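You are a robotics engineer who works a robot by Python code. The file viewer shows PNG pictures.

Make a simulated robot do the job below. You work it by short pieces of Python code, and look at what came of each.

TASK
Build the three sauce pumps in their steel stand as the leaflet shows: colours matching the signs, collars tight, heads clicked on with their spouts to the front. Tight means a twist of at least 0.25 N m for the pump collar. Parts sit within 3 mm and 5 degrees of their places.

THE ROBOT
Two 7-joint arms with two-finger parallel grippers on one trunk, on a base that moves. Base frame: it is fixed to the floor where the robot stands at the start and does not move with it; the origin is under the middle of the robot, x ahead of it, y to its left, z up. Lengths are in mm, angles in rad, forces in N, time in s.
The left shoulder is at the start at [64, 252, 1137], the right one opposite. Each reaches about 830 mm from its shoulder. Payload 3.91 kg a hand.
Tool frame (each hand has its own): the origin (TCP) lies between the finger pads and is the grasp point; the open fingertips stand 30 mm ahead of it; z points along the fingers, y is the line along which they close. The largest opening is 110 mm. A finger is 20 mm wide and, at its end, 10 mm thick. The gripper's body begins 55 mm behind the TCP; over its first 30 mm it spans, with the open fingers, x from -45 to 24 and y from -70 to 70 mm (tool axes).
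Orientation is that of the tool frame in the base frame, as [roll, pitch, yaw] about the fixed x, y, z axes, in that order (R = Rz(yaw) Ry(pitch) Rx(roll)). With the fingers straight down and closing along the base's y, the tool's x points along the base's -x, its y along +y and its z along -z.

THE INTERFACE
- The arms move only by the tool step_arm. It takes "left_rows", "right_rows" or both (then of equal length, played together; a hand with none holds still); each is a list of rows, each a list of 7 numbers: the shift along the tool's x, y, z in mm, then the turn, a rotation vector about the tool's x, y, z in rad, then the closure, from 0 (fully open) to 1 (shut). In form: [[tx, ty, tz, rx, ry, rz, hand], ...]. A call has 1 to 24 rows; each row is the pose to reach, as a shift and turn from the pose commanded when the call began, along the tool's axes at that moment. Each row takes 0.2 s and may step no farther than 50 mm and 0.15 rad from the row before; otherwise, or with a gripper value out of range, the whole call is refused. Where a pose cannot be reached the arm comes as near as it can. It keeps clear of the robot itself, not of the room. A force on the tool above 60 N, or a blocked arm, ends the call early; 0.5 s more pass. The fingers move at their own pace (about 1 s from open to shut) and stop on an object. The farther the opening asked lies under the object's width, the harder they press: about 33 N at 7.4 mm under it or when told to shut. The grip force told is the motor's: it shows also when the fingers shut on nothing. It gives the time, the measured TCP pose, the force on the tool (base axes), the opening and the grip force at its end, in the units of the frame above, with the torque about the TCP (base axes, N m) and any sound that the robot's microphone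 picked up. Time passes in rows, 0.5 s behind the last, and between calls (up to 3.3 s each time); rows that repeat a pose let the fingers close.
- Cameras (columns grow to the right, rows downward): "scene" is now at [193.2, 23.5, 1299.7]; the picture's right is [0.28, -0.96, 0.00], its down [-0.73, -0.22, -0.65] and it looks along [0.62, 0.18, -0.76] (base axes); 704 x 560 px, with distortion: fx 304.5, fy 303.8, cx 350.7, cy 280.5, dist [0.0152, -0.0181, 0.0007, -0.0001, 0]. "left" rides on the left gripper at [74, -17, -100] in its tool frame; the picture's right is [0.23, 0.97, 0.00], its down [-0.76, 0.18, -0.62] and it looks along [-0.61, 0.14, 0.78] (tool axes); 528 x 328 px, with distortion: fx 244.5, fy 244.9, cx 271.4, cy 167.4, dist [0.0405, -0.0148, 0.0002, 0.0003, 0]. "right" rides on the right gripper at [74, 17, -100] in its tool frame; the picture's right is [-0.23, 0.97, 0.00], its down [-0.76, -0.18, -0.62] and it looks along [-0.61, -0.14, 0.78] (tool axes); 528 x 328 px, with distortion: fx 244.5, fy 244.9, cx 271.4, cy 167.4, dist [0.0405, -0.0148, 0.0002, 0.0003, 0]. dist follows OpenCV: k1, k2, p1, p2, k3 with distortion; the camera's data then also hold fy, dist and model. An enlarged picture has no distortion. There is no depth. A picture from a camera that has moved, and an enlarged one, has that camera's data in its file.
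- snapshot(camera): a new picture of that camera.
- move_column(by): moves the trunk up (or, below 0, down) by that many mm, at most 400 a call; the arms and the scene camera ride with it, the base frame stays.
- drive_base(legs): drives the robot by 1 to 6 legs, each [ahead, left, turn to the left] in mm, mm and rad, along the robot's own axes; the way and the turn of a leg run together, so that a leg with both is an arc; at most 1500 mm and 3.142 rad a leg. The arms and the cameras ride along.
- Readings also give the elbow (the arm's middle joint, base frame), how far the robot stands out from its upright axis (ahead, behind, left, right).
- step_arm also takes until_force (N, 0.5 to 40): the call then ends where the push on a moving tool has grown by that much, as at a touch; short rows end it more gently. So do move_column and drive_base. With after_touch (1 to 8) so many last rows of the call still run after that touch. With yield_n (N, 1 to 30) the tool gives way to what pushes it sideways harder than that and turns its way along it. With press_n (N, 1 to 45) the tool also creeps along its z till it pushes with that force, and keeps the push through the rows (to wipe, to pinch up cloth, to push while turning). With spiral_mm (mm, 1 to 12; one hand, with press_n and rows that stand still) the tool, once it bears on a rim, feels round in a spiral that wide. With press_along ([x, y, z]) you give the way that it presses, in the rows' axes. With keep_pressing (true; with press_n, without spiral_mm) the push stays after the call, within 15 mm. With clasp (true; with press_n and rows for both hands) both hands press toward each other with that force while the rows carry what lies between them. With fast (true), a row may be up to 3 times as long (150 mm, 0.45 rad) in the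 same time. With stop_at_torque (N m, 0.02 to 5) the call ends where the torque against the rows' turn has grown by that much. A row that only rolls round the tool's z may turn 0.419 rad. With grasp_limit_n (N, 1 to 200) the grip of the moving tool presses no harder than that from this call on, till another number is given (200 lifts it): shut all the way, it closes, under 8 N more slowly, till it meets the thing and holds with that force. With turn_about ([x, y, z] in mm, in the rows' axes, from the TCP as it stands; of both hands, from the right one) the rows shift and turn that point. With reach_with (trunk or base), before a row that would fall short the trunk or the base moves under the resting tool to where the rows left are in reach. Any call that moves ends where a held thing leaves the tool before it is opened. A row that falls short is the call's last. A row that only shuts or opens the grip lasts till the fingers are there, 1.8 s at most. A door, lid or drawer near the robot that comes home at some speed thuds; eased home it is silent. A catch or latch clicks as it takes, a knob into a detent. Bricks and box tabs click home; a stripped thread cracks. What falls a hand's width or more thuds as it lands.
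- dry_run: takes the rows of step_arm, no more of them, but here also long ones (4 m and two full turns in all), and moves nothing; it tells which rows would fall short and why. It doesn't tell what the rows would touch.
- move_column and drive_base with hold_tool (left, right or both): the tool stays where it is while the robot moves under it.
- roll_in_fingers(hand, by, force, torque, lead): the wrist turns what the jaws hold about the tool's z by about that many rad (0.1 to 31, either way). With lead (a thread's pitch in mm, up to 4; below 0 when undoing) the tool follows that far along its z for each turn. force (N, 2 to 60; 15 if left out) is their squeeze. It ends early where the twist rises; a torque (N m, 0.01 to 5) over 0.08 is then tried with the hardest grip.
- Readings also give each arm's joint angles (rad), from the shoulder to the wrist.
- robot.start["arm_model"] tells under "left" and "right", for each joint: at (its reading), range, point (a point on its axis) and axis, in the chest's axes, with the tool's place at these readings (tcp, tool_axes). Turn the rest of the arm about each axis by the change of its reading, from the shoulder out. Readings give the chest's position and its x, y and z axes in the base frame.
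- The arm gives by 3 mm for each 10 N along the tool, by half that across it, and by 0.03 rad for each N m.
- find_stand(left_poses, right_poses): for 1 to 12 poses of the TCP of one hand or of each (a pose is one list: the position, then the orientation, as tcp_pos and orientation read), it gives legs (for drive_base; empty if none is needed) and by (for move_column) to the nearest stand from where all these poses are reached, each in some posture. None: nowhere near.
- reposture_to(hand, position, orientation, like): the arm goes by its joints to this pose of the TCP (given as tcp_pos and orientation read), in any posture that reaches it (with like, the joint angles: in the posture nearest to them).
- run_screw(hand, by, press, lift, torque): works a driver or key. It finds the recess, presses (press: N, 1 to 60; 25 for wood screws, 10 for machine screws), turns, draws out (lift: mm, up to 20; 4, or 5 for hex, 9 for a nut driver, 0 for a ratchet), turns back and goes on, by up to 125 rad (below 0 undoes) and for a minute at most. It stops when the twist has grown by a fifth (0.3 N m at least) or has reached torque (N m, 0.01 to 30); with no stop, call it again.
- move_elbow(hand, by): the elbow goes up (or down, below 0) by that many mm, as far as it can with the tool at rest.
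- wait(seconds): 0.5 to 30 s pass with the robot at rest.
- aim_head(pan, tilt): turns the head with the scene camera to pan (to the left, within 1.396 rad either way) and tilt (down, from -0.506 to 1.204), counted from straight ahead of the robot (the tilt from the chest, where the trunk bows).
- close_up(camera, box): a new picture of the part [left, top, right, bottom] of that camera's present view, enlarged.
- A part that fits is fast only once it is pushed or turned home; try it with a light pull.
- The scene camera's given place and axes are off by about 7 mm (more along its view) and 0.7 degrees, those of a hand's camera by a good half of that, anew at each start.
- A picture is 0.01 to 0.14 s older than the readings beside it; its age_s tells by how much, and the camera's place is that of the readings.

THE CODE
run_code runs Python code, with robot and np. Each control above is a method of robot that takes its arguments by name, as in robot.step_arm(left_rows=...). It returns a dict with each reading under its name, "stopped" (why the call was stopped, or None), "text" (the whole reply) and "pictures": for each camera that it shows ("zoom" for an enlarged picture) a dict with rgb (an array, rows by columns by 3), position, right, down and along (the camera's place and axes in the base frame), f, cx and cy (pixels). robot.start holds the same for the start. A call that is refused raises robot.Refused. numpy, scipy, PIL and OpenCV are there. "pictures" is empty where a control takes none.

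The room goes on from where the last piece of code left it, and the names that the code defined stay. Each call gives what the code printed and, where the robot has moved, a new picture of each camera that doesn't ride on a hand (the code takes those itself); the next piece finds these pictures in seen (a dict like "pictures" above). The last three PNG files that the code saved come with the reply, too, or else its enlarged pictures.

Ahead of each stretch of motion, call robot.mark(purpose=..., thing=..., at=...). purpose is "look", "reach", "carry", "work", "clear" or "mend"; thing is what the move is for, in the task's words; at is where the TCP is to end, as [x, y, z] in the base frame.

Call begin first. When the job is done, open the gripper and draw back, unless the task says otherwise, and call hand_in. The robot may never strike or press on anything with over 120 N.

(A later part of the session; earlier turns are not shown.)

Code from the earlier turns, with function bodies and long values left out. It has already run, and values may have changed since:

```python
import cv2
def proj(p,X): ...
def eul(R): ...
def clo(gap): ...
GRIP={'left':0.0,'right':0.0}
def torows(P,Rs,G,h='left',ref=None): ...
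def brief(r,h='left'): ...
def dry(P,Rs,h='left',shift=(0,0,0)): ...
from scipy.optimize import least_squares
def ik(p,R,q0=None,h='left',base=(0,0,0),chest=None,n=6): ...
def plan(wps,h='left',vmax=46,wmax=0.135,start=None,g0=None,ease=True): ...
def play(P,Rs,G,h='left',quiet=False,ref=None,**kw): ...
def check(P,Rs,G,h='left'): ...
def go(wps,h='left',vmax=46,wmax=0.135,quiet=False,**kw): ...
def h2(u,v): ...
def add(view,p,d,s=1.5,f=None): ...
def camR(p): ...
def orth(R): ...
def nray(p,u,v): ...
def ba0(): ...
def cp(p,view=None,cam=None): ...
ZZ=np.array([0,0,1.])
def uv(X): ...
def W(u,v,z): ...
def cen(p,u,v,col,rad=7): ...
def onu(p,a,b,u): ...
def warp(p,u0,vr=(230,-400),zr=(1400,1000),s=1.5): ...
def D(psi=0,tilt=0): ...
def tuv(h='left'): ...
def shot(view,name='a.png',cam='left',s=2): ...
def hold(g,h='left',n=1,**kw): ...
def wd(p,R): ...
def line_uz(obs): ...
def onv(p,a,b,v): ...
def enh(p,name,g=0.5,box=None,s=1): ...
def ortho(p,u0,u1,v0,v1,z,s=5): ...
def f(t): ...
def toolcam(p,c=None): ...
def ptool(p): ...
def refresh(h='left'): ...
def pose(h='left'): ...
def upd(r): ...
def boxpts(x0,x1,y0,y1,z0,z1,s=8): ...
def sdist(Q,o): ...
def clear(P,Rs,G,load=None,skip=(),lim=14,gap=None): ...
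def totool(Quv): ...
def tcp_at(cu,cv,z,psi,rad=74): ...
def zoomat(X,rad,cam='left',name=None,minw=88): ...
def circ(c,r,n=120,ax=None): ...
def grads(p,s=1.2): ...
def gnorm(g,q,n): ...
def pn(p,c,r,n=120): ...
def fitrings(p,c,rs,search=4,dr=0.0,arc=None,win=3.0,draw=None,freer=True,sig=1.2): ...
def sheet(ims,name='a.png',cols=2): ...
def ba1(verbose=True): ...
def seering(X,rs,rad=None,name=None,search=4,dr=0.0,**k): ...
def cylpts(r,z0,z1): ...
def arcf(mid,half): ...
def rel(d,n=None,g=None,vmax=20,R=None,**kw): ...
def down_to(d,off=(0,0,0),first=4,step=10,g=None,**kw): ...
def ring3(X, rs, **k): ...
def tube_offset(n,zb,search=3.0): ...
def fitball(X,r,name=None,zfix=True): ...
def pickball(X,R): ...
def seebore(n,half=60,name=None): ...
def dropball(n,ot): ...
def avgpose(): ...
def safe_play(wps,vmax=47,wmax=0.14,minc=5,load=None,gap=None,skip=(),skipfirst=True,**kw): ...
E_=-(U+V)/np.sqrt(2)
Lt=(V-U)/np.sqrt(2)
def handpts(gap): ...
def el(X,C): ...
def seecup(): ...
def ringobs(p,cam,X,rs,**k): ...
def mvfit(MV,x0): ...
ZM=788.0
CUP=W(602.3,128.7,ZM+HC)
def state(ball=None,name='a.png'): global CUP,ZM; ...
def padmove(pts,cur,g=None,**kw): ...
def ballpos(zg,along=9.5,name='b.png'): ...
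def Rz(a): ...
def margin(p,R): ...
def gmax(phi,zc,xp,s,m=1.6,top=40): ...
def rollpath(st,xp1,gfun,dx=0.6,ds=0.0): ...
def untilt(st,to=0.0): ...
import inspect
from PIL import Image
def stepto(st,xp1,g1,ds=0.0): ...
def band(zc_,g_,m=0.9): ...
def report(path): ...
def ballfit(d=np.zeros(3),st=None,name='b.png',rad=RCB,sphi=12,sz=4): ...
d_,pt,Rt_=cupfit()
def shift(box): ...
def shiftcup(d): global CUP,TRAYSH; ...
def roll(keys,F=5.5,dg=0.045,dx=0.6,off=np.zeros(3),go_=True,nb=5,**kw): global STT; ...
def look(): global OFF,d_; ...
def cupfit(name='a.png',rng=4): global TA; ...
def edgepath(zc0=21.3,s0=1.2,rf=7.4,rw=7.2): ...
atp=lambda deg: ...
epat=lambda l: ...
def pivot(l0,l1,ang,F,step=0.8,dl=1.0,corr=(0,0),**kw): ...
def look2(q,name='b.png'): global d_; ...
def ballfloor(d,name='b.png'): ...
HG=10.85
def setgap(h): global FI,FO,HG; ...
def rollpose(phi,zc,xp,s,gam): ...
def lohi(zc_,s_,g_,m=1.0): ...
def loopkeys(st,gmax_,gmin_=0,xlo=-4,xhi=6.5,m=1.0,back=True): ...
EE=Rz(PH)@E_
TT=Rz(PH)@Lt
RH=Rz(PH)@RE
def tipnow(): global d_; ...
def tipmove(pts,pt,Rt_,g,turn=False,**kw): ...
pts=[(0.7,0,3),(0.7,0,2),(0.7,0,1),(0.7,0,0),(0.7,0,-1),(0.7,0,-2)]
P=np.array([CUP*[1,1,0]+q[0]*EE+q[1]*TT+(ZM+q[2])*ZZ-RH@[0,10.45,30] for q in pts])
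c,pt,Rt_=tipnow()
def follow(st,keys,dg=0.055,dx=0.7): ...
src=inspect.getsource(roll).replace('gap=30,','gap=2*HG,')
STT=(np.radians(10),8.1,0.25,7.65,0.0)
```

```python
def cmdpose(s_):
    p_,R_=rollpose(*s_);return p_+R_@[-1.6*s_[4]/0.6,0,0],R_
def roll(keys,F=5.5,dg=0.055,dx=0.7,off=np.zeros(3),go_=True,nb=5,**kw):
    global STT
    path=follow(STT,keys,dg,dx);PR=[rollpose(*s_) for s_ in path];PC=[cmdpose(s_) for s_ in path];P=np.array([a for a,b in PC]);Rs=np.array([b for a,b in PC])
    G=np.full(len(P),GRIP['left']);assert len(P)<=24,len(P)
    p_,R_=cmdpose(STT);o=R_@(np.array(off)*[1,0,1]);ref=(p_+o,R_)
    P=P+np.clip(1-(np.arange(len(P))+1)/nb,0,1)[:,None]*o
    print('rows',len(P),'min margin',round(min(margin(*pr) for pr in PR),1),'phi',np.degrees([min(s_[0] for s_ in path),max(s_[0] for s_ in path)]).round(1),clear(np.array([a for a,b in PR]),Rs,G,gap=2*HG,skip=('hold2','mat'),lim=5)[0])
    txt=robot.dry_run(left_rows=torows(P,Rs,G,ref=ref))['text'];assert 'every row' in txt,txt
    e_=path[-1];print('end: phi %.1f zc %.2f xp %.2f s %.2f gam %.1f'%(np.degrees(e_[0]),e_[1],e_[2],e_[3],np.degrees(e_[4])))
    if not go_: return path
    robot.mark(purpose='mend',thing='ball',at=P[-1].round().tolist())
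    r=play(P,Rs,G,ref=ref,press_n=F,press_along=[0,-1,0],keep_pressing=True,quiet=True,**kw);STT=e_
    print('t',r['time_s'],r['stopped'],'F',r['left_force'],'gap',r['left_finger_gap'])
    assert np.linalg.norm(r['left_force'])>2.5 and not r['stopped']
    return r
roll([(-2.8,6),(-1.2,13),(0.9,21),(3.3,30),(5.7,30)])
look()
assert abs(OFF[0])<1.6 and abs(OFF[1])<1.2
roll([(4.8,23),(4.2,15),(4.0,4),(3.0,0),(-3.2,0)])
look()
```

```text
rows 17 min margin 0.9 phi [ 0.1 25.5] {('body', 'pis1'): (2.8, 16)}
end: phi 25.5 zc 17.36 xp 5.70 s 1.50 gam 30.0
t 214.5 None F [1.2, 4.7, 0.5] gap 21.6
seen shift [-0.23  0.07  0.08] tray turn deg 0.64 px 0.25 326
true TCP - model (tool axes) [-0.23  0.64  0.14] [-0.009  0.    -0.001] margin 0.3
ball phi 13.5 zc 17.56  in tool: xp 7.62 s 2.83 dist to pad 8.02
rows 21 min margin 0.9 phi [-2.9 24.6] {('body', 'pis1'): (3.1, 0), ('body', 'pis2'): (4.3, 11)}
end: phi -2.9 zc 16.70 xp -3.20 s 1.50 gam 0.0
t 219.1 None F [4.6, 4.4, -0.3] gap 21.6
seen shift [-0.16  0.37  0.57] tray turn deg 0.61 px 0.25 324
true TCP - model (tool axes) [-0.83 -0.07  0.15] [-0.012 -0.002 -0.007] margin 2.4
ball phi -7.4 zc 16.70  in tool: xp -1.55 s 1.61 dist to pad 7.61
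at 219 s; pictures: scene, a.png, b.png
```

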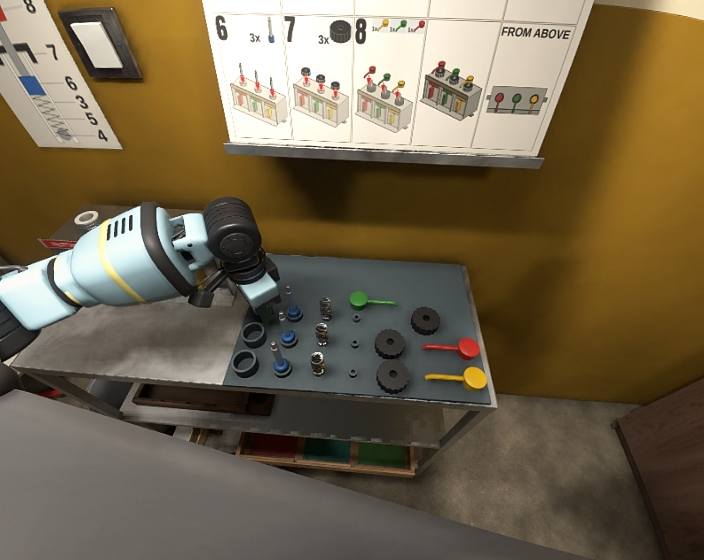

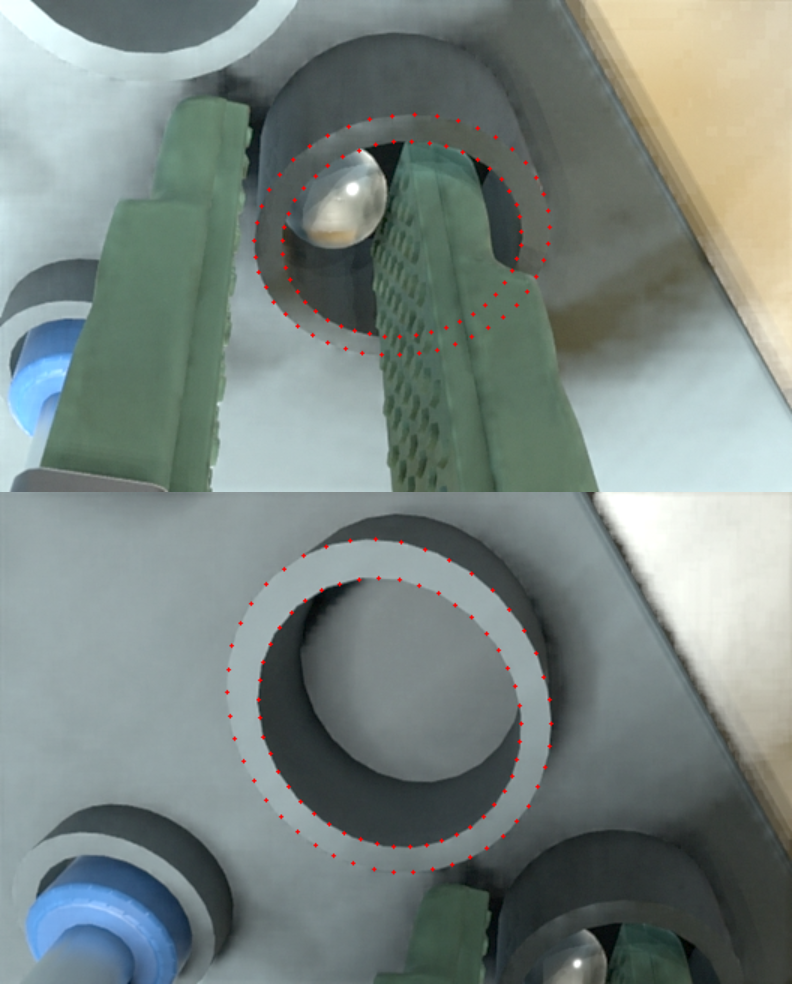

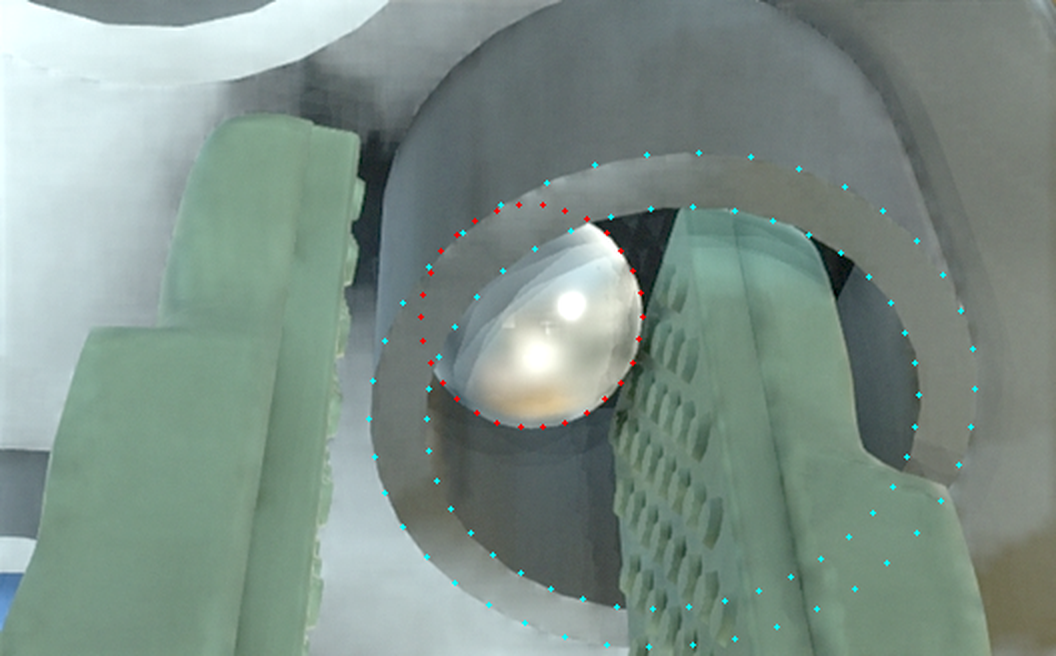

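```python
roll([(-3.2,7),(-1.9,14),(-0.2,21),(1.5,28),(3.2,36),(6.0,36)])
look()
assert abs(OFF[0])<1.6 and abs(OFF[1])<1.2
roll([(6.0,29),(4.8,22),(4.2,15),(4.0,4),(3.0,0),(-3.6,0)])
look()
```

```text
rows 19 min margin 0.8 phi [-2.9 23.5] {('finger', 'hold1'): (4.3, 2)}
end: phi 23.5 zc 20.69 xp 6.00 s 1.50 gam 36.0
t 223.3 None F [0.7, 3.5, -1.0] gap 21.1
seen shift [ 0.11 -0.25 -0.02] tray turn deg 0.67 px 0.25 315
true TCP - model (tool axes) [-0.54  0.61 -0.05] [-0.013  0.001  0.004] margin 2.4
ball phi 11.5 zc 20.49  in tool: xp 8.32 s 2.46 dist to pad 7.88
Traceback (most recent call last):
  File "code130", line 4, in <module>
    roll([(6.0,29),(4.8,22),(4.2,15),(4.0,4),(3.0,0),(-3.6,0)])
    ~~~~^^^^^^^^^^^^^^^^^^^^^^^^^^^^^^^^^^^^^^^^^^^^^^^^^^^^^^^
  File "code129", line 6, in roll
    G=np.full(len(P),GRIP['left']);assert len(P)<=24,len(P)
                                          ^^^^^^^^^^
AssertionError: 25
at 223 s; pictures: scene, a.png, b.png
```

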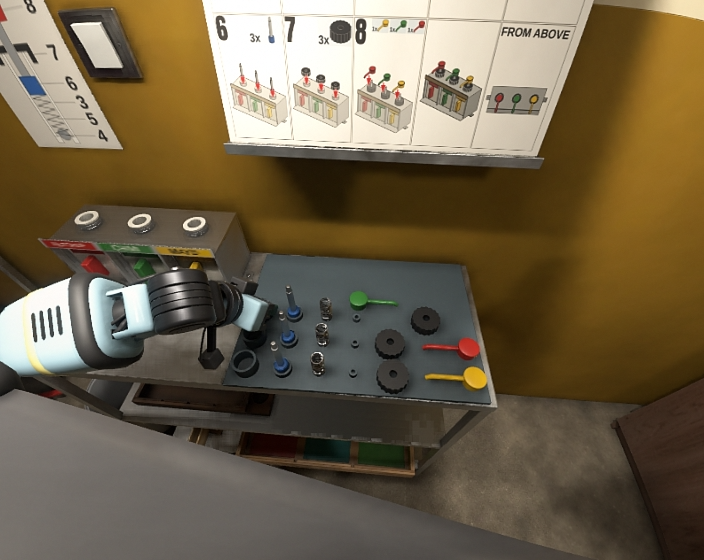

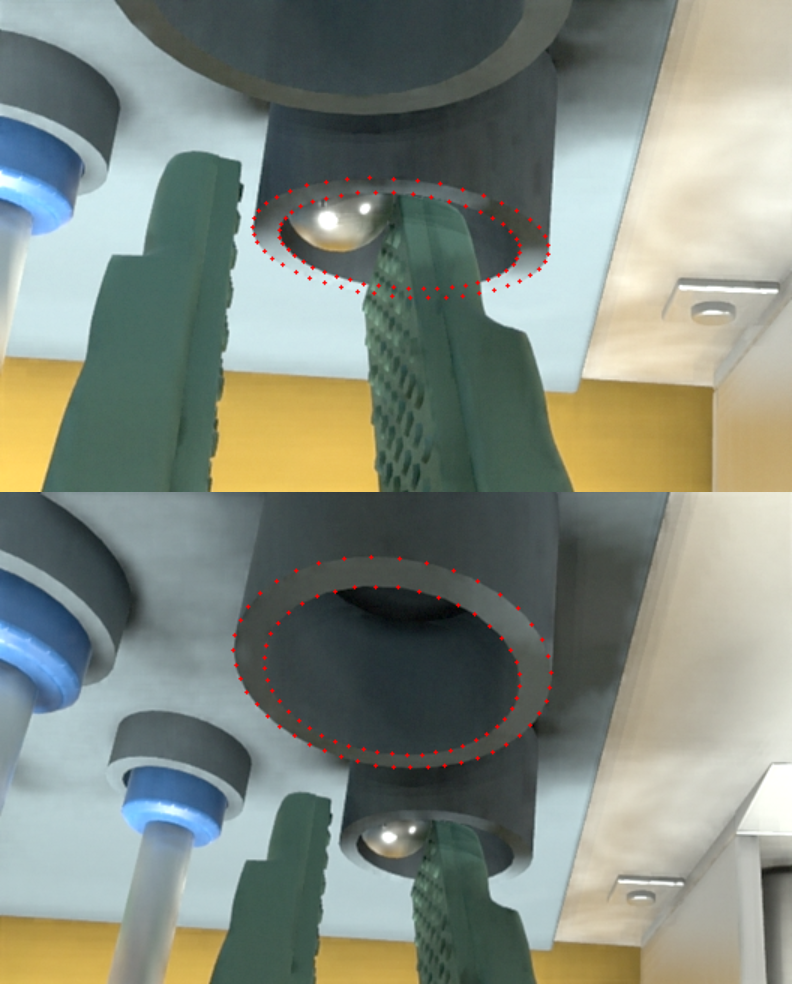

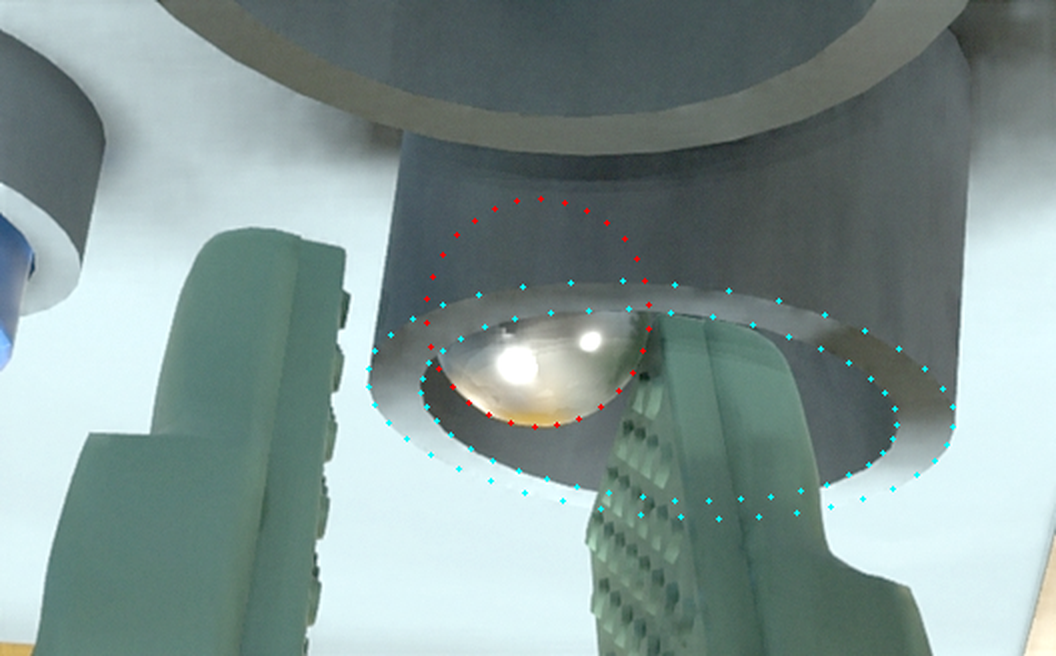

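```python
def cmdpose(s_):
    p_,R_=rollpose(*s_);return p_+R_@[-1.4*s_[4]/0.6,-0.45*s_[4]/0.6,0],R_
roll([(6.0,29.8),(4.8,22),(4.2,15.8),(4.0,3.5),(2.8,0),(-3.6,0)],dx=0.8)
look()
```

```text
rows 21 min margin 0.8 phi [-7.1 23.5] {('finger', 'hold1'): (3.1, 20)}
end: phi -7.1 zc 19.91 xp -3.60 s 1.50 gam 0.0
t 227.9 None F [4.6, 4.5, -0.6] gap 21.5
seen shift [-0.42 -0.54  0.19] tray turn deg 0.45 px 0.25 324
true TCP - model (tool axes) [-0.94  0.23 -0.58] [-0.008  0.004 -0.005] margin 1.9
ball phi -14.6 zc 20.71  in tool: xp -1.49 s 1.70 dist to pad 7.68
at 228 s; pictures: scene, a.png, b.png
```

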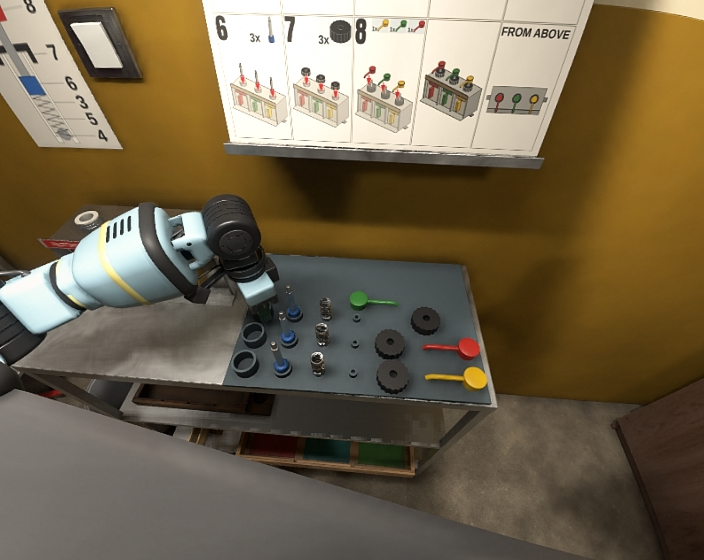

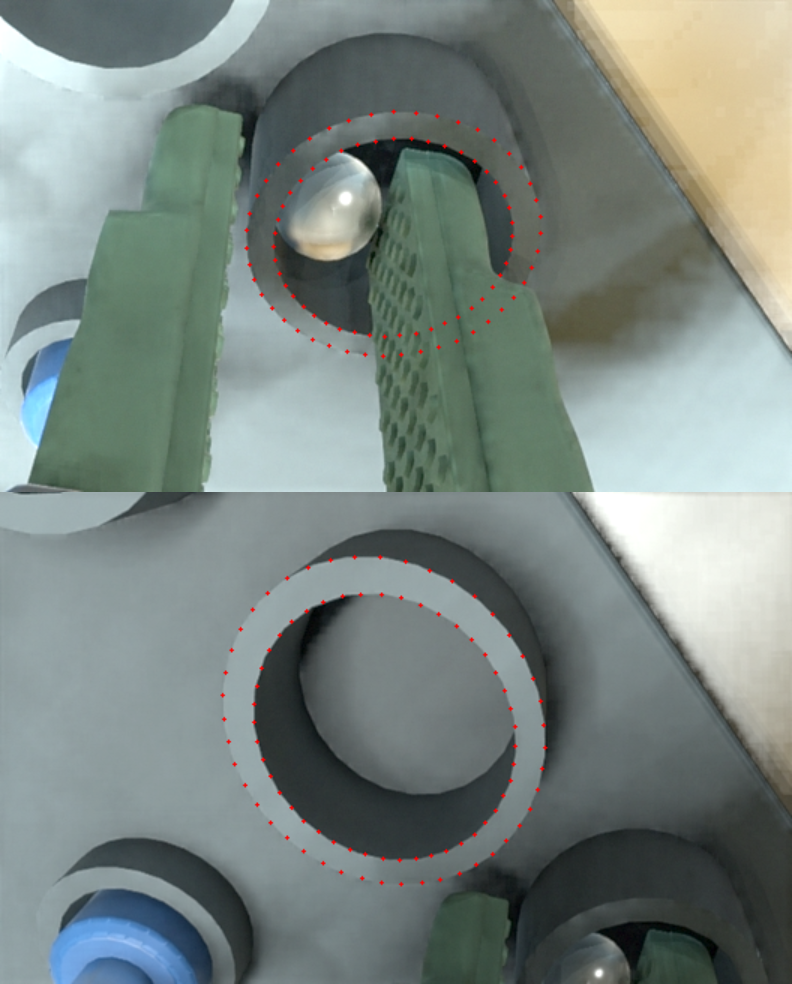

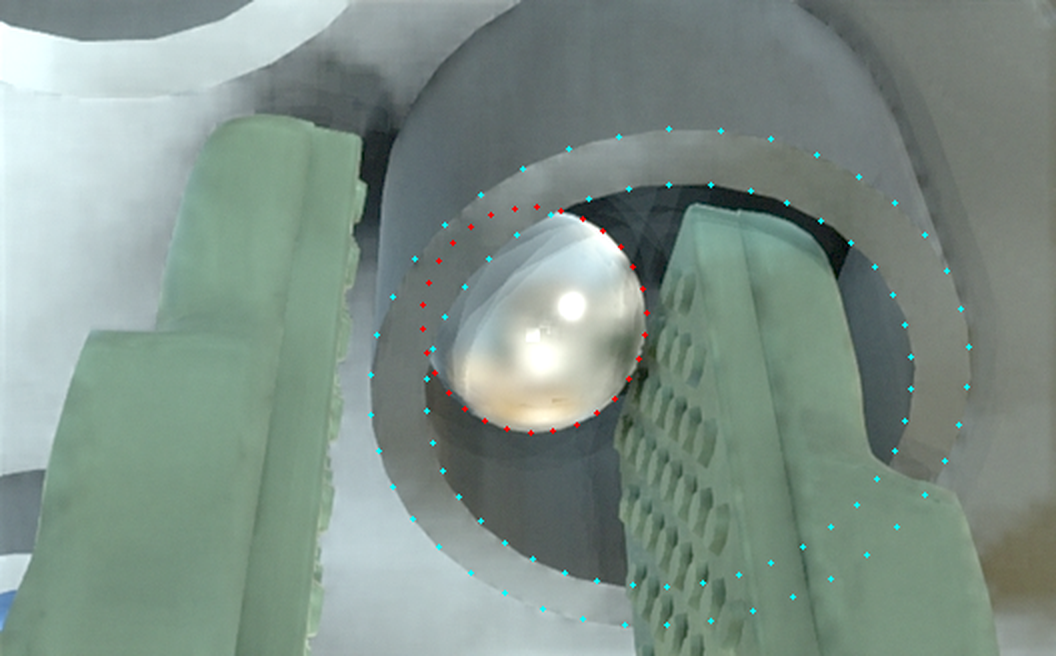

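```python
roll([(-3.6,9),(-2.6,15.2),(-1.4,21.5),(0,27.7),(1.3,36),(2.4,42),(5.2,42)],off=[0,0,-0.5])
look()
assert abs(OFF[0])<1.6 and abs(OFF[1])<1.2
roll([(5.2,23.2),(4.2,13.8),(4.0,4.4),(2.6,0),(-3.8,0)],dx=0.8)
look()
```

```text
rows 19 min margin 0.6 phi [-7.1 16.9] {('finger', 'hold1'): (2.2, 2)}
end: phi 16.9 zc 24.33 xp 5.20 s 1.50 gam 42.0
t 232.1 None F [0.9, 5.5, -0.9] gap 21.5
seen shift [-0.54 -0.35  1.24] tray turn deg 0.68 px 0.25 316
true TCP - model (tool axes) [-0.64  0.34  0.19] [-0.012  0.003 -0.003] margin 2.7
ball phi 4.9 zc 23.33  in tool: xp 7.96 s 2.28 dist to pad 7.74
rows 22 min margin 1.0 phi [-12.   16.9] {('finger', 'hold1'): (1.0, 21)}
end: phi -12.0 zc 23.92 xp -3.80 s 1.50 gam 0.0
t 236.9 None F [5.7, 3.1, -0.9] gap 21.5
seen shift [ 0.77  0.48 -0.6 ] tray turn deg 0.68 px 0.25 325
true TCP - model (tool axes) [-0.76  0.42  0.41] [-0.006  0.006 -0.012] margin 1.4
ball phi -21.0 zc 24.32  in tool: xp -1.68 s 2.30 dist to pad 7.78
at 237 s; pictures: scene, a.png, b.png
```

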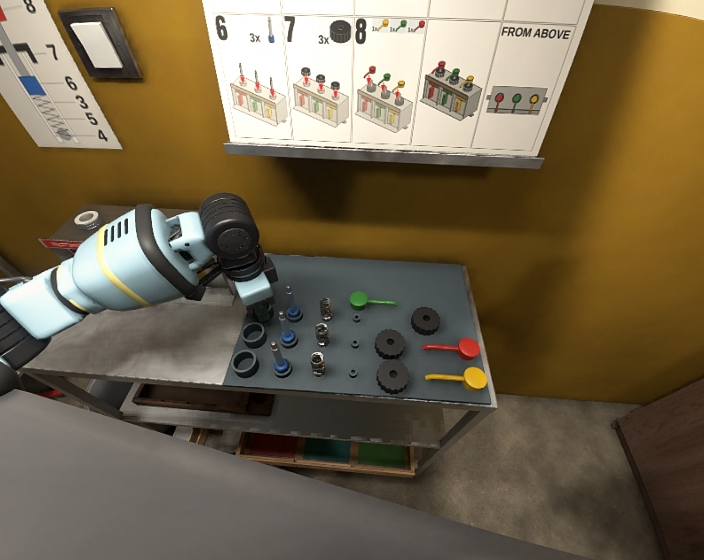

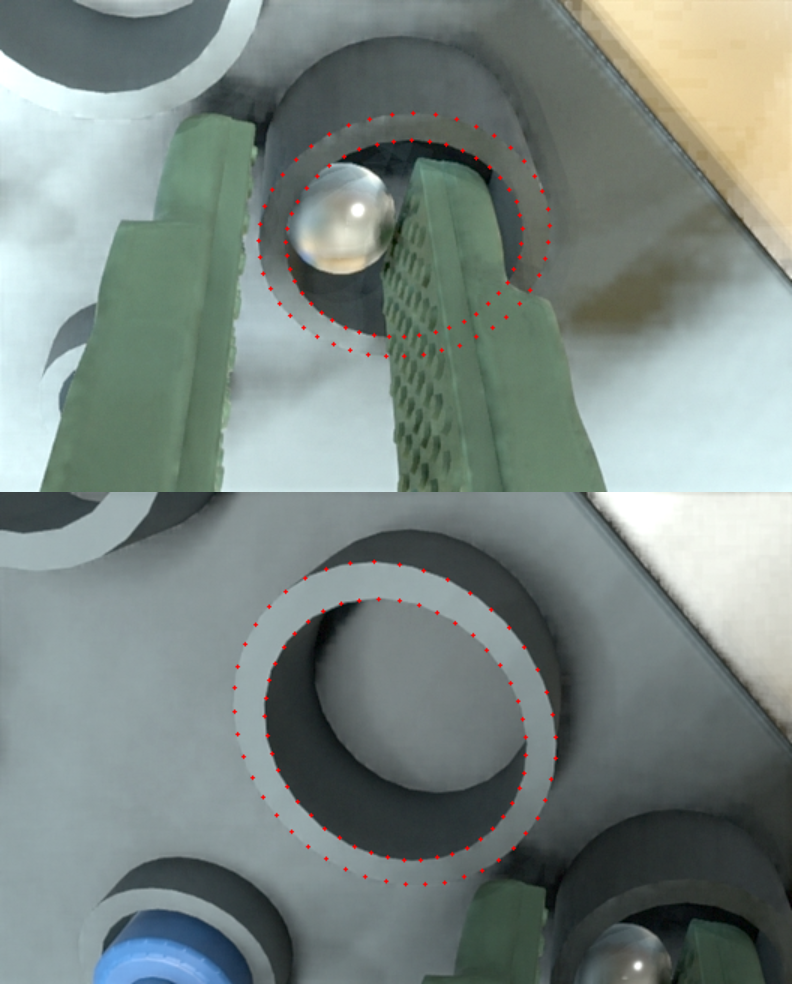

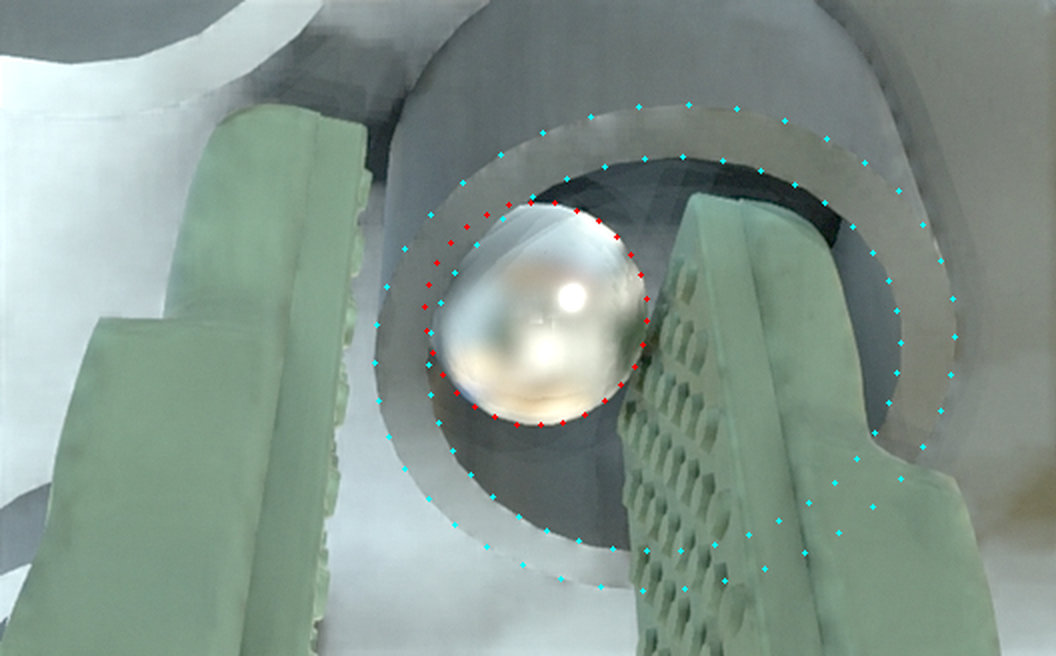

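```python
k4=[(-3.8,9.4,1.5),(-3.1,15.7,1.5),(-2.2,22,1.6),(-1.1,28.3,1.9),(0.6,37.7,2.6),(2.0,44,3.2),(5.2,44,4.2)]
pth=roll(k4,go_=False)
for s_ in pth: print(np.round([np.degrees(s_[0]),s_[1],s_[2],s_[3],np.degrees(s_[4]),margin(*rollpose(*s_))],1))
for s_ in follow(pth[-1],[(5.2,25,4.2),(4.2,15.6,4.2),(4.0,3,4.2),(2.6,0,4.2),(0,0,4.2)]): print('back',np.round([np.degrees(s_[0]),s_[1],s_[2],s_[3],np.degrees(s_[4]),margin(*rollpose(*s_))],1))
```

```text
rows 19 min margin 1.0 phi [-12.   16.9] {('finger', 'hold1'): (0.8, 1)}
end: phi 16.9 zc 26.77 xp 5.20 s 4.20 gam 44.0
[-12.   23.9  -3.8   1.5   3.1   1.3]
[-12.   23.9  -3.8   1.5   6.3   1.1]
[-12.   23.9  -3.8   1.5   9.4   1. ]
[-10.9  24.   -3.4   1.5  12.6   1.1]
[-9.8 24.1 -3.1  1.5 15.7  1.2]
[-8.4 24.2 -2.7  1.6 18.8  1.3]
[-6.9 24.3 -2.2  1.6 22.   1.5]
[-5.1 24.4 -1.6  1.8 25.2  1.6]
[-3.3 24.5 -1.1  1.9 28.3  1.8]
[-1.3 24.5 -0.5  2.1 31.4  1.9]
[ 0.6 24.7  0.   2.4 34.6  2. ]
[ 2.5 24.8  0.6  2.6 37.7  2.1]
[ 4.9 25.   1.3  2.9 40.8  2.4]
[ 7.2 25.3  2.   3.2 44.   2.6]
[ 9.2 25.6  2.6  3.4 44.   3.4]
[11.1 25.9  3.3  3.6 44.   3.4]
[13.1 26.2  3.9  3.8 44.   3.4]
[15.  26.5  4.6  4.  44.   3.4]
[16.9 26.8  5.2  4.2 44.   3.4]
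back [16.9 26.8  5.2  4.2 41.3  3.4]
back [16.9 26.8  5.2  4.2 38.6  3.4]
back [16.9 26.8  5.2  4.2 35.9  3.4]
back [16.9 26.8  5.2  4.2 33.1  3.4]
back [16.9 26.8  5.2  4.2 30.4  3.4]
back [16.9 26.8  5.2  4.2 27.7  3.4]
back [16.9 26.8  5.2  4.2 25.   3.3]
back [15.9 26.6  4.9  4.2 21.9  2.4]
back [14.9 26.5  4.5  4.2 18.7  1.6]
back [13.9 26.4  4.2  4.2 15.6  0.8]
back [13.7 26.4  4.2  4.2 12.4  0.5]
back [13.6 26.4  4.1  4.2  9.3  0.7]
back [13.4 26.4  4.   4.2  6.2  0.8]
back [13.3 26.4  4.   4.2  3.   1. ]
back [11.  26.4  3.3  4.2  1.5  1.7]
back [ 8.7 26.4  2.6  4.2  0.   2.4]
back [ 6.6 26.4  2.   4.2  0.   3. ]
back [ 4.5 26.4  1.3  4.2  0.   3.4]
back [ 2.4 26.4  0.6  4.2  0.   3.4]
back [ 0.3 26.4  0.   4.2  0.   3.4]
at 237 s; pictures: scene
```

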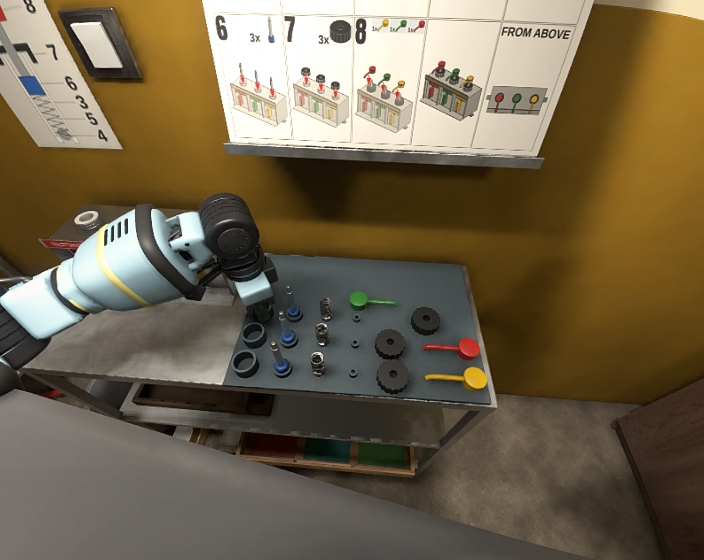

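```python
roll(k4)
look()
assert abs(OFF[0])<1.6 and abs(OFF[1])<1.3
roll([(5.2,25.2,4.2),(4.0,15.8,4.2),(3.7,3.2,4.2),(2.3,0,4.2),(-0.5,0,4.2)])
look()
```

```text
rows 19 min margin 1.0 phi [-12.   16.9] {('finger', 'hold1'): (0.8, 1)}
end: phi 16.9 zc 26.77 xp 5.20 s 4.20 gam 44.0
t 241.1 None F [1.6, 4.2, 0.1] gap 21.6
seen shift [0.5  0.46 0.78] tray turn deg 0.8 px 0.25 316
true TCP - model (tool axes) [-0.24  0.56  0.72] [-0.011  0.001 -0.001] margin 2.5
ball phi 4.9 zc 25.37  in tool: xp 7.88 s 5.32 dist to pad 7.95
rows 20 min margin 0.7 phi [-1.3 16.9] {}
end: phi -1.3 zc 26.26 xp -0.50 s 4.20 gam 0.0
t 245.6 None F [3.5, 2.9, 0.6] gap 21.6
seen shift [-0.71  0.56 -0.13] tray turn deg 0.59 px 0.25 320
true TCP - model (tool axes) [-1.37  0.05  0.08] [-0.006  0.    -0.005] margin 3.1
ball phi -4.3 zc 25.66  in tool: xp 1.37 s 3.66 dist to pad 7.55
at 246 s; pictures: scene, a.png, b.png
```

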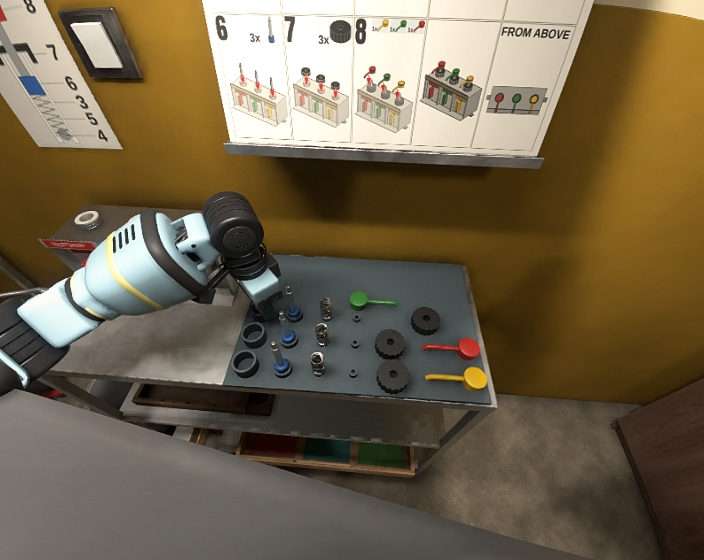

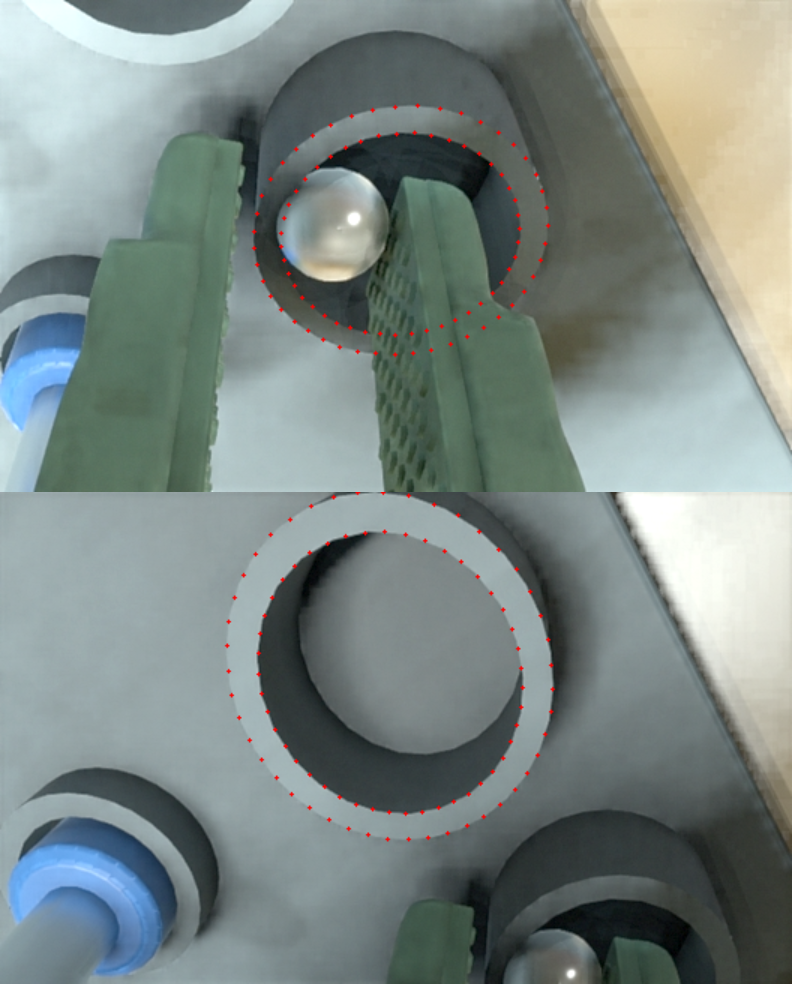

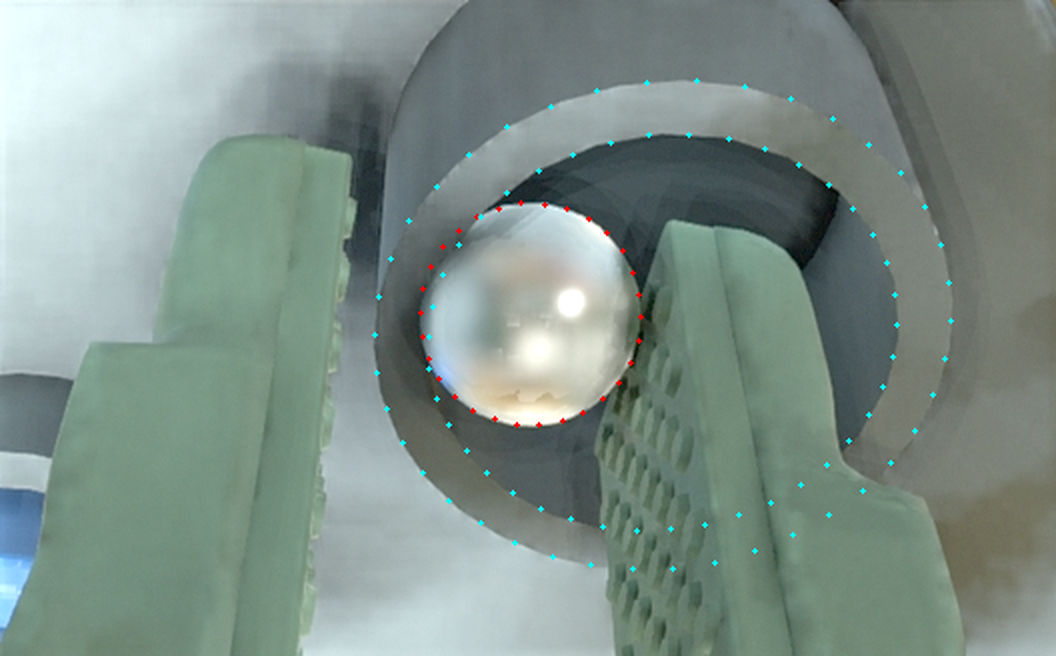

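```python
k5=[(-3.2,1,4.2),(-3.2,10.4,4.2),(-2.6,16.6,4.2),(-1.7,22.8,4.3),(-0.6,29,4.6),(1.0,38.4,5.2),(2.2,44,5.7),(5.0,44,6.4)]
roll(k5,off=[-0.8,0,0])
look()
assert abs(OFF[0])<1.8 and abs(OFF[1])<1.5
roll([(5.0,25.2,5.8),(3.8,15.8,5.4),(3.5,3.2,5.2),(2.1,0,5.2),(-0.7,0,5.2)])
look()
```

```text
rows 22 min margin 1.8 phi [-10.   15.8] {('finger', 'hold1'): (2.3, 5)}
end: phi 15.8 zc 29.04 xp 5.00 s 6.40 gam 44.0
t 250.6 None F [1.3, 4.9, 0.9] gap 21.6
seen shift [-1.37 -2.45 -0.45] tray turn deg 0.45 px 0.29 310
true TCP - model (tool axes) [-0.88  0.33  0.05] [-0.008  0.001  0.001] margin 2.8
ball phi 23.3 zc 26.04  in tool: xp 7.01 s 3.36 dist to pad 7.81
rows 19 min margin 1.2 phi [-4.  15.6] {}
end: phi -4.0 zc 29.60 xp -0.70 s 5.20 gam 0.0
t 255.1 None F [2.7, 3.7, 1.4] gap 21.2
seen shift [-0.89 -0.15 -0.58] tray turn deg 0.5 px 0.26 331
true TCP - model (tool axes) [-0.64 -0.96 -0.67] [-0.008 -0.    -0.008] margin 4.1
ball phi 8.0 zc 27.00  in tool: xp -2.18 s 1.89 dist to pad 6.22
at 255 s; pictures: scene, a.png, b.png
```

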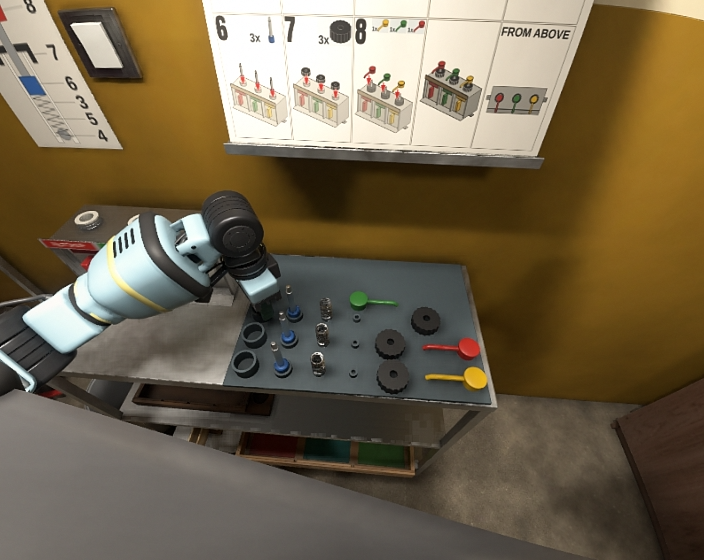

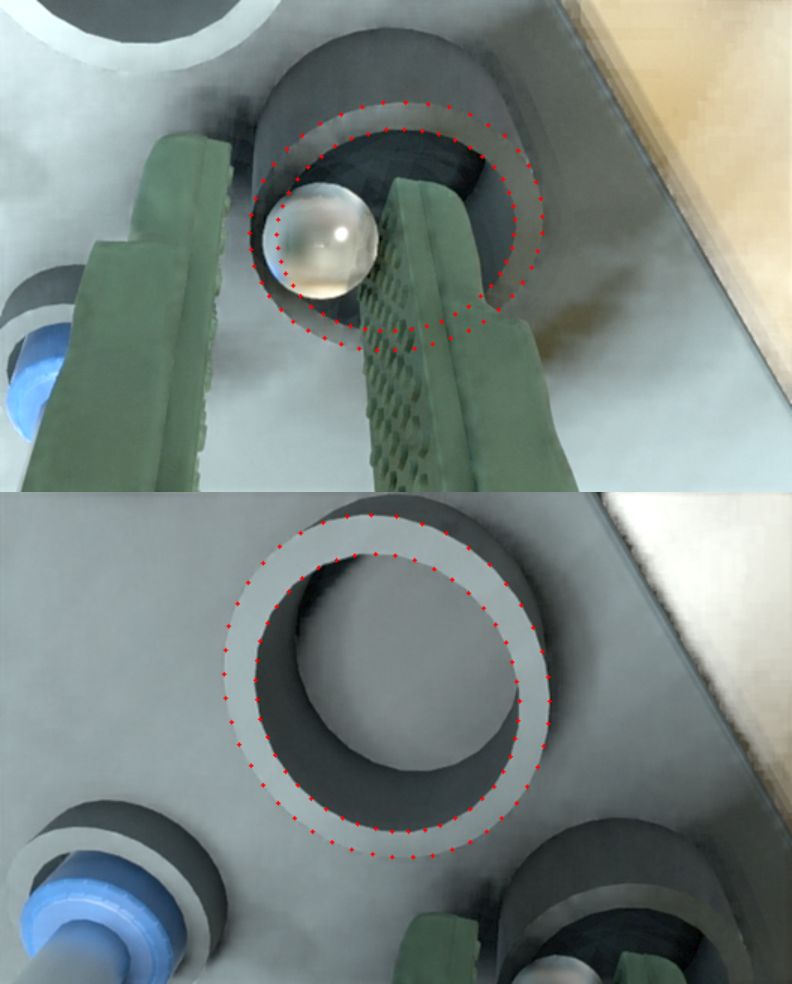

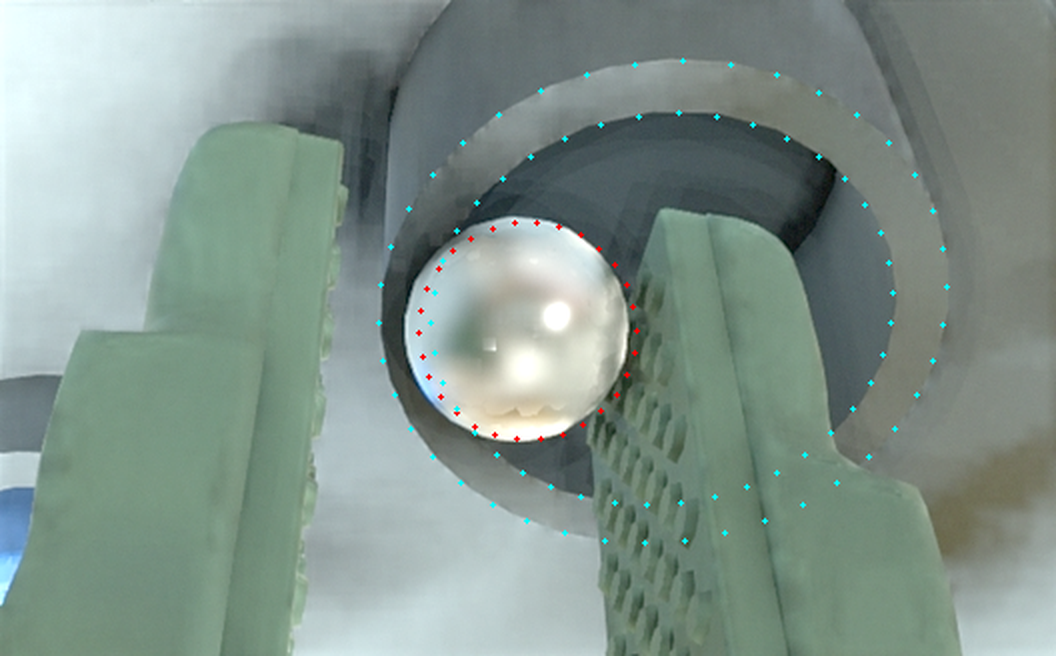

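```python
PH=STT[0];EE=Rz(PH)@E_;TT=Rz(PH)@Lt
robot.mark(purpose='mend',thing='ball',at=(pose()[0]+2*ZZ).round().tolist())
g=GRIP['left'];r=upd(robot.step_arm(left_rows=[[0,-0.2,-0.6,0,0,0,g],[0,-0.4,-1.2,0,0,0,g],[0,-0.6,-1.8,0,0,0,g]],press_n=4,press_along=[0,-1,0],keep_pressing=True));brief(r)
c,pt,Rt_=tipnow()
def balltool(guess,name='b.png',r=7.95):
    """ball centre in the tool frame from its outline, range from its size"""
    p0,R0=pose();X=p0+R0@np.array(guess,float);z=zoomat(X,15);p=cp(z,cam='left');g_=grads(p);o=p['position'];Rc=camR(p)
    def sil(c):
        dd=c-o;L=np.linalg.norm(dd);dd=dd/L;e1=np.cross(dd,Rc[:,1]);e1/=np.linalg.norm(e1);e2=np.cross(dd,e1)
        q=proj(p,circ(c-dd*r*r/L,r*np.sqrt(1-(r/L)**2),120,(e1,e2)));t=np.roll(q,-1,0)-np.roll(q,1,0);n=np.c_[t[:,1],-t[:,0]];return q,n/np.linalg.norm(n,axis=1)[:,None]
    c=max((X+Rc@[i,j,0] for i in np.arange(-5,5.1,.25) for j in np.arange(-5,5.1,.25)),key=lambda k:np.sqrt(gnorm(g_,*sil(k))).sum())
    ray_=(c-o)/np.linalg.norm(c-o);c1=c
    for w in (4,2.5):
        q,n=sil(c);s=np.arange(-w,w+.01,0.2);Q=q[:,None]+s[None,:,None]*n[:,None];v=gnorm(g_,Q,np.broadcast_to(n[:,None],Q.shape));j=v.argmax(1);e=Q[np.arange(len(j)),j];ok=(j>0)&(j<len(s)-1)
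        c=least_squares(lambda x:((sil(x)[0]-e)*n).sum(1)[ok],c,loss='cauchy',f_scale=0.4).x
    im=(255*(z['rgb']/np.percentile(z['rgb'],99.5)).clip(0,1)**0.7).astype(np.uint8).copy()
    for aa,bb in sil(c)[0][::4]: cv2.circle(im,(int(round(aa)),int(round(bb))),1,(255,0,0),-1)
    Image.fromarray(im).resize((1056,656),Image.LANCZOS).save(name)
    ct=R0.T@(c-p0);dt=R0.T@(c-o);cx=ct+dt*(guess[0]-ct[0])/dt[0]
    print('ball in tool: by size',ct.round(2),'; if x=%.1f:'%guess[0],cx.round(2));return ct,cx
balltool([1,3.2,26.5])
```

```text
t 256.0 stop None pos [555.7, 214.7, 843.0] ori [3.133, -0.003, 2.466] F [2.9, 2.9, 0.5] T [0.07, -0.1, -0.05] gap 21.2 gf 2.3
   q [1.171, 0.738, -0.785, 1.89, 1.021, -1.855, 0.15] elbow [332.4, 415.7, 964.2]
   >> left joints allow a turn about the tool's z of: [3.316, -2.967]
seen shift [-0.4  -1.14  0.02] tray turn deg 0.57 px 0.25 329
pad tip [ 4.01 -0.12 26.15] gap 21.2
ball in tool: by size [-0.06  3.12 25.37] ; if x=1.0: [ 1.    2.82 23.65]
at 256 s; pictures: scene, a.png, b.png
```

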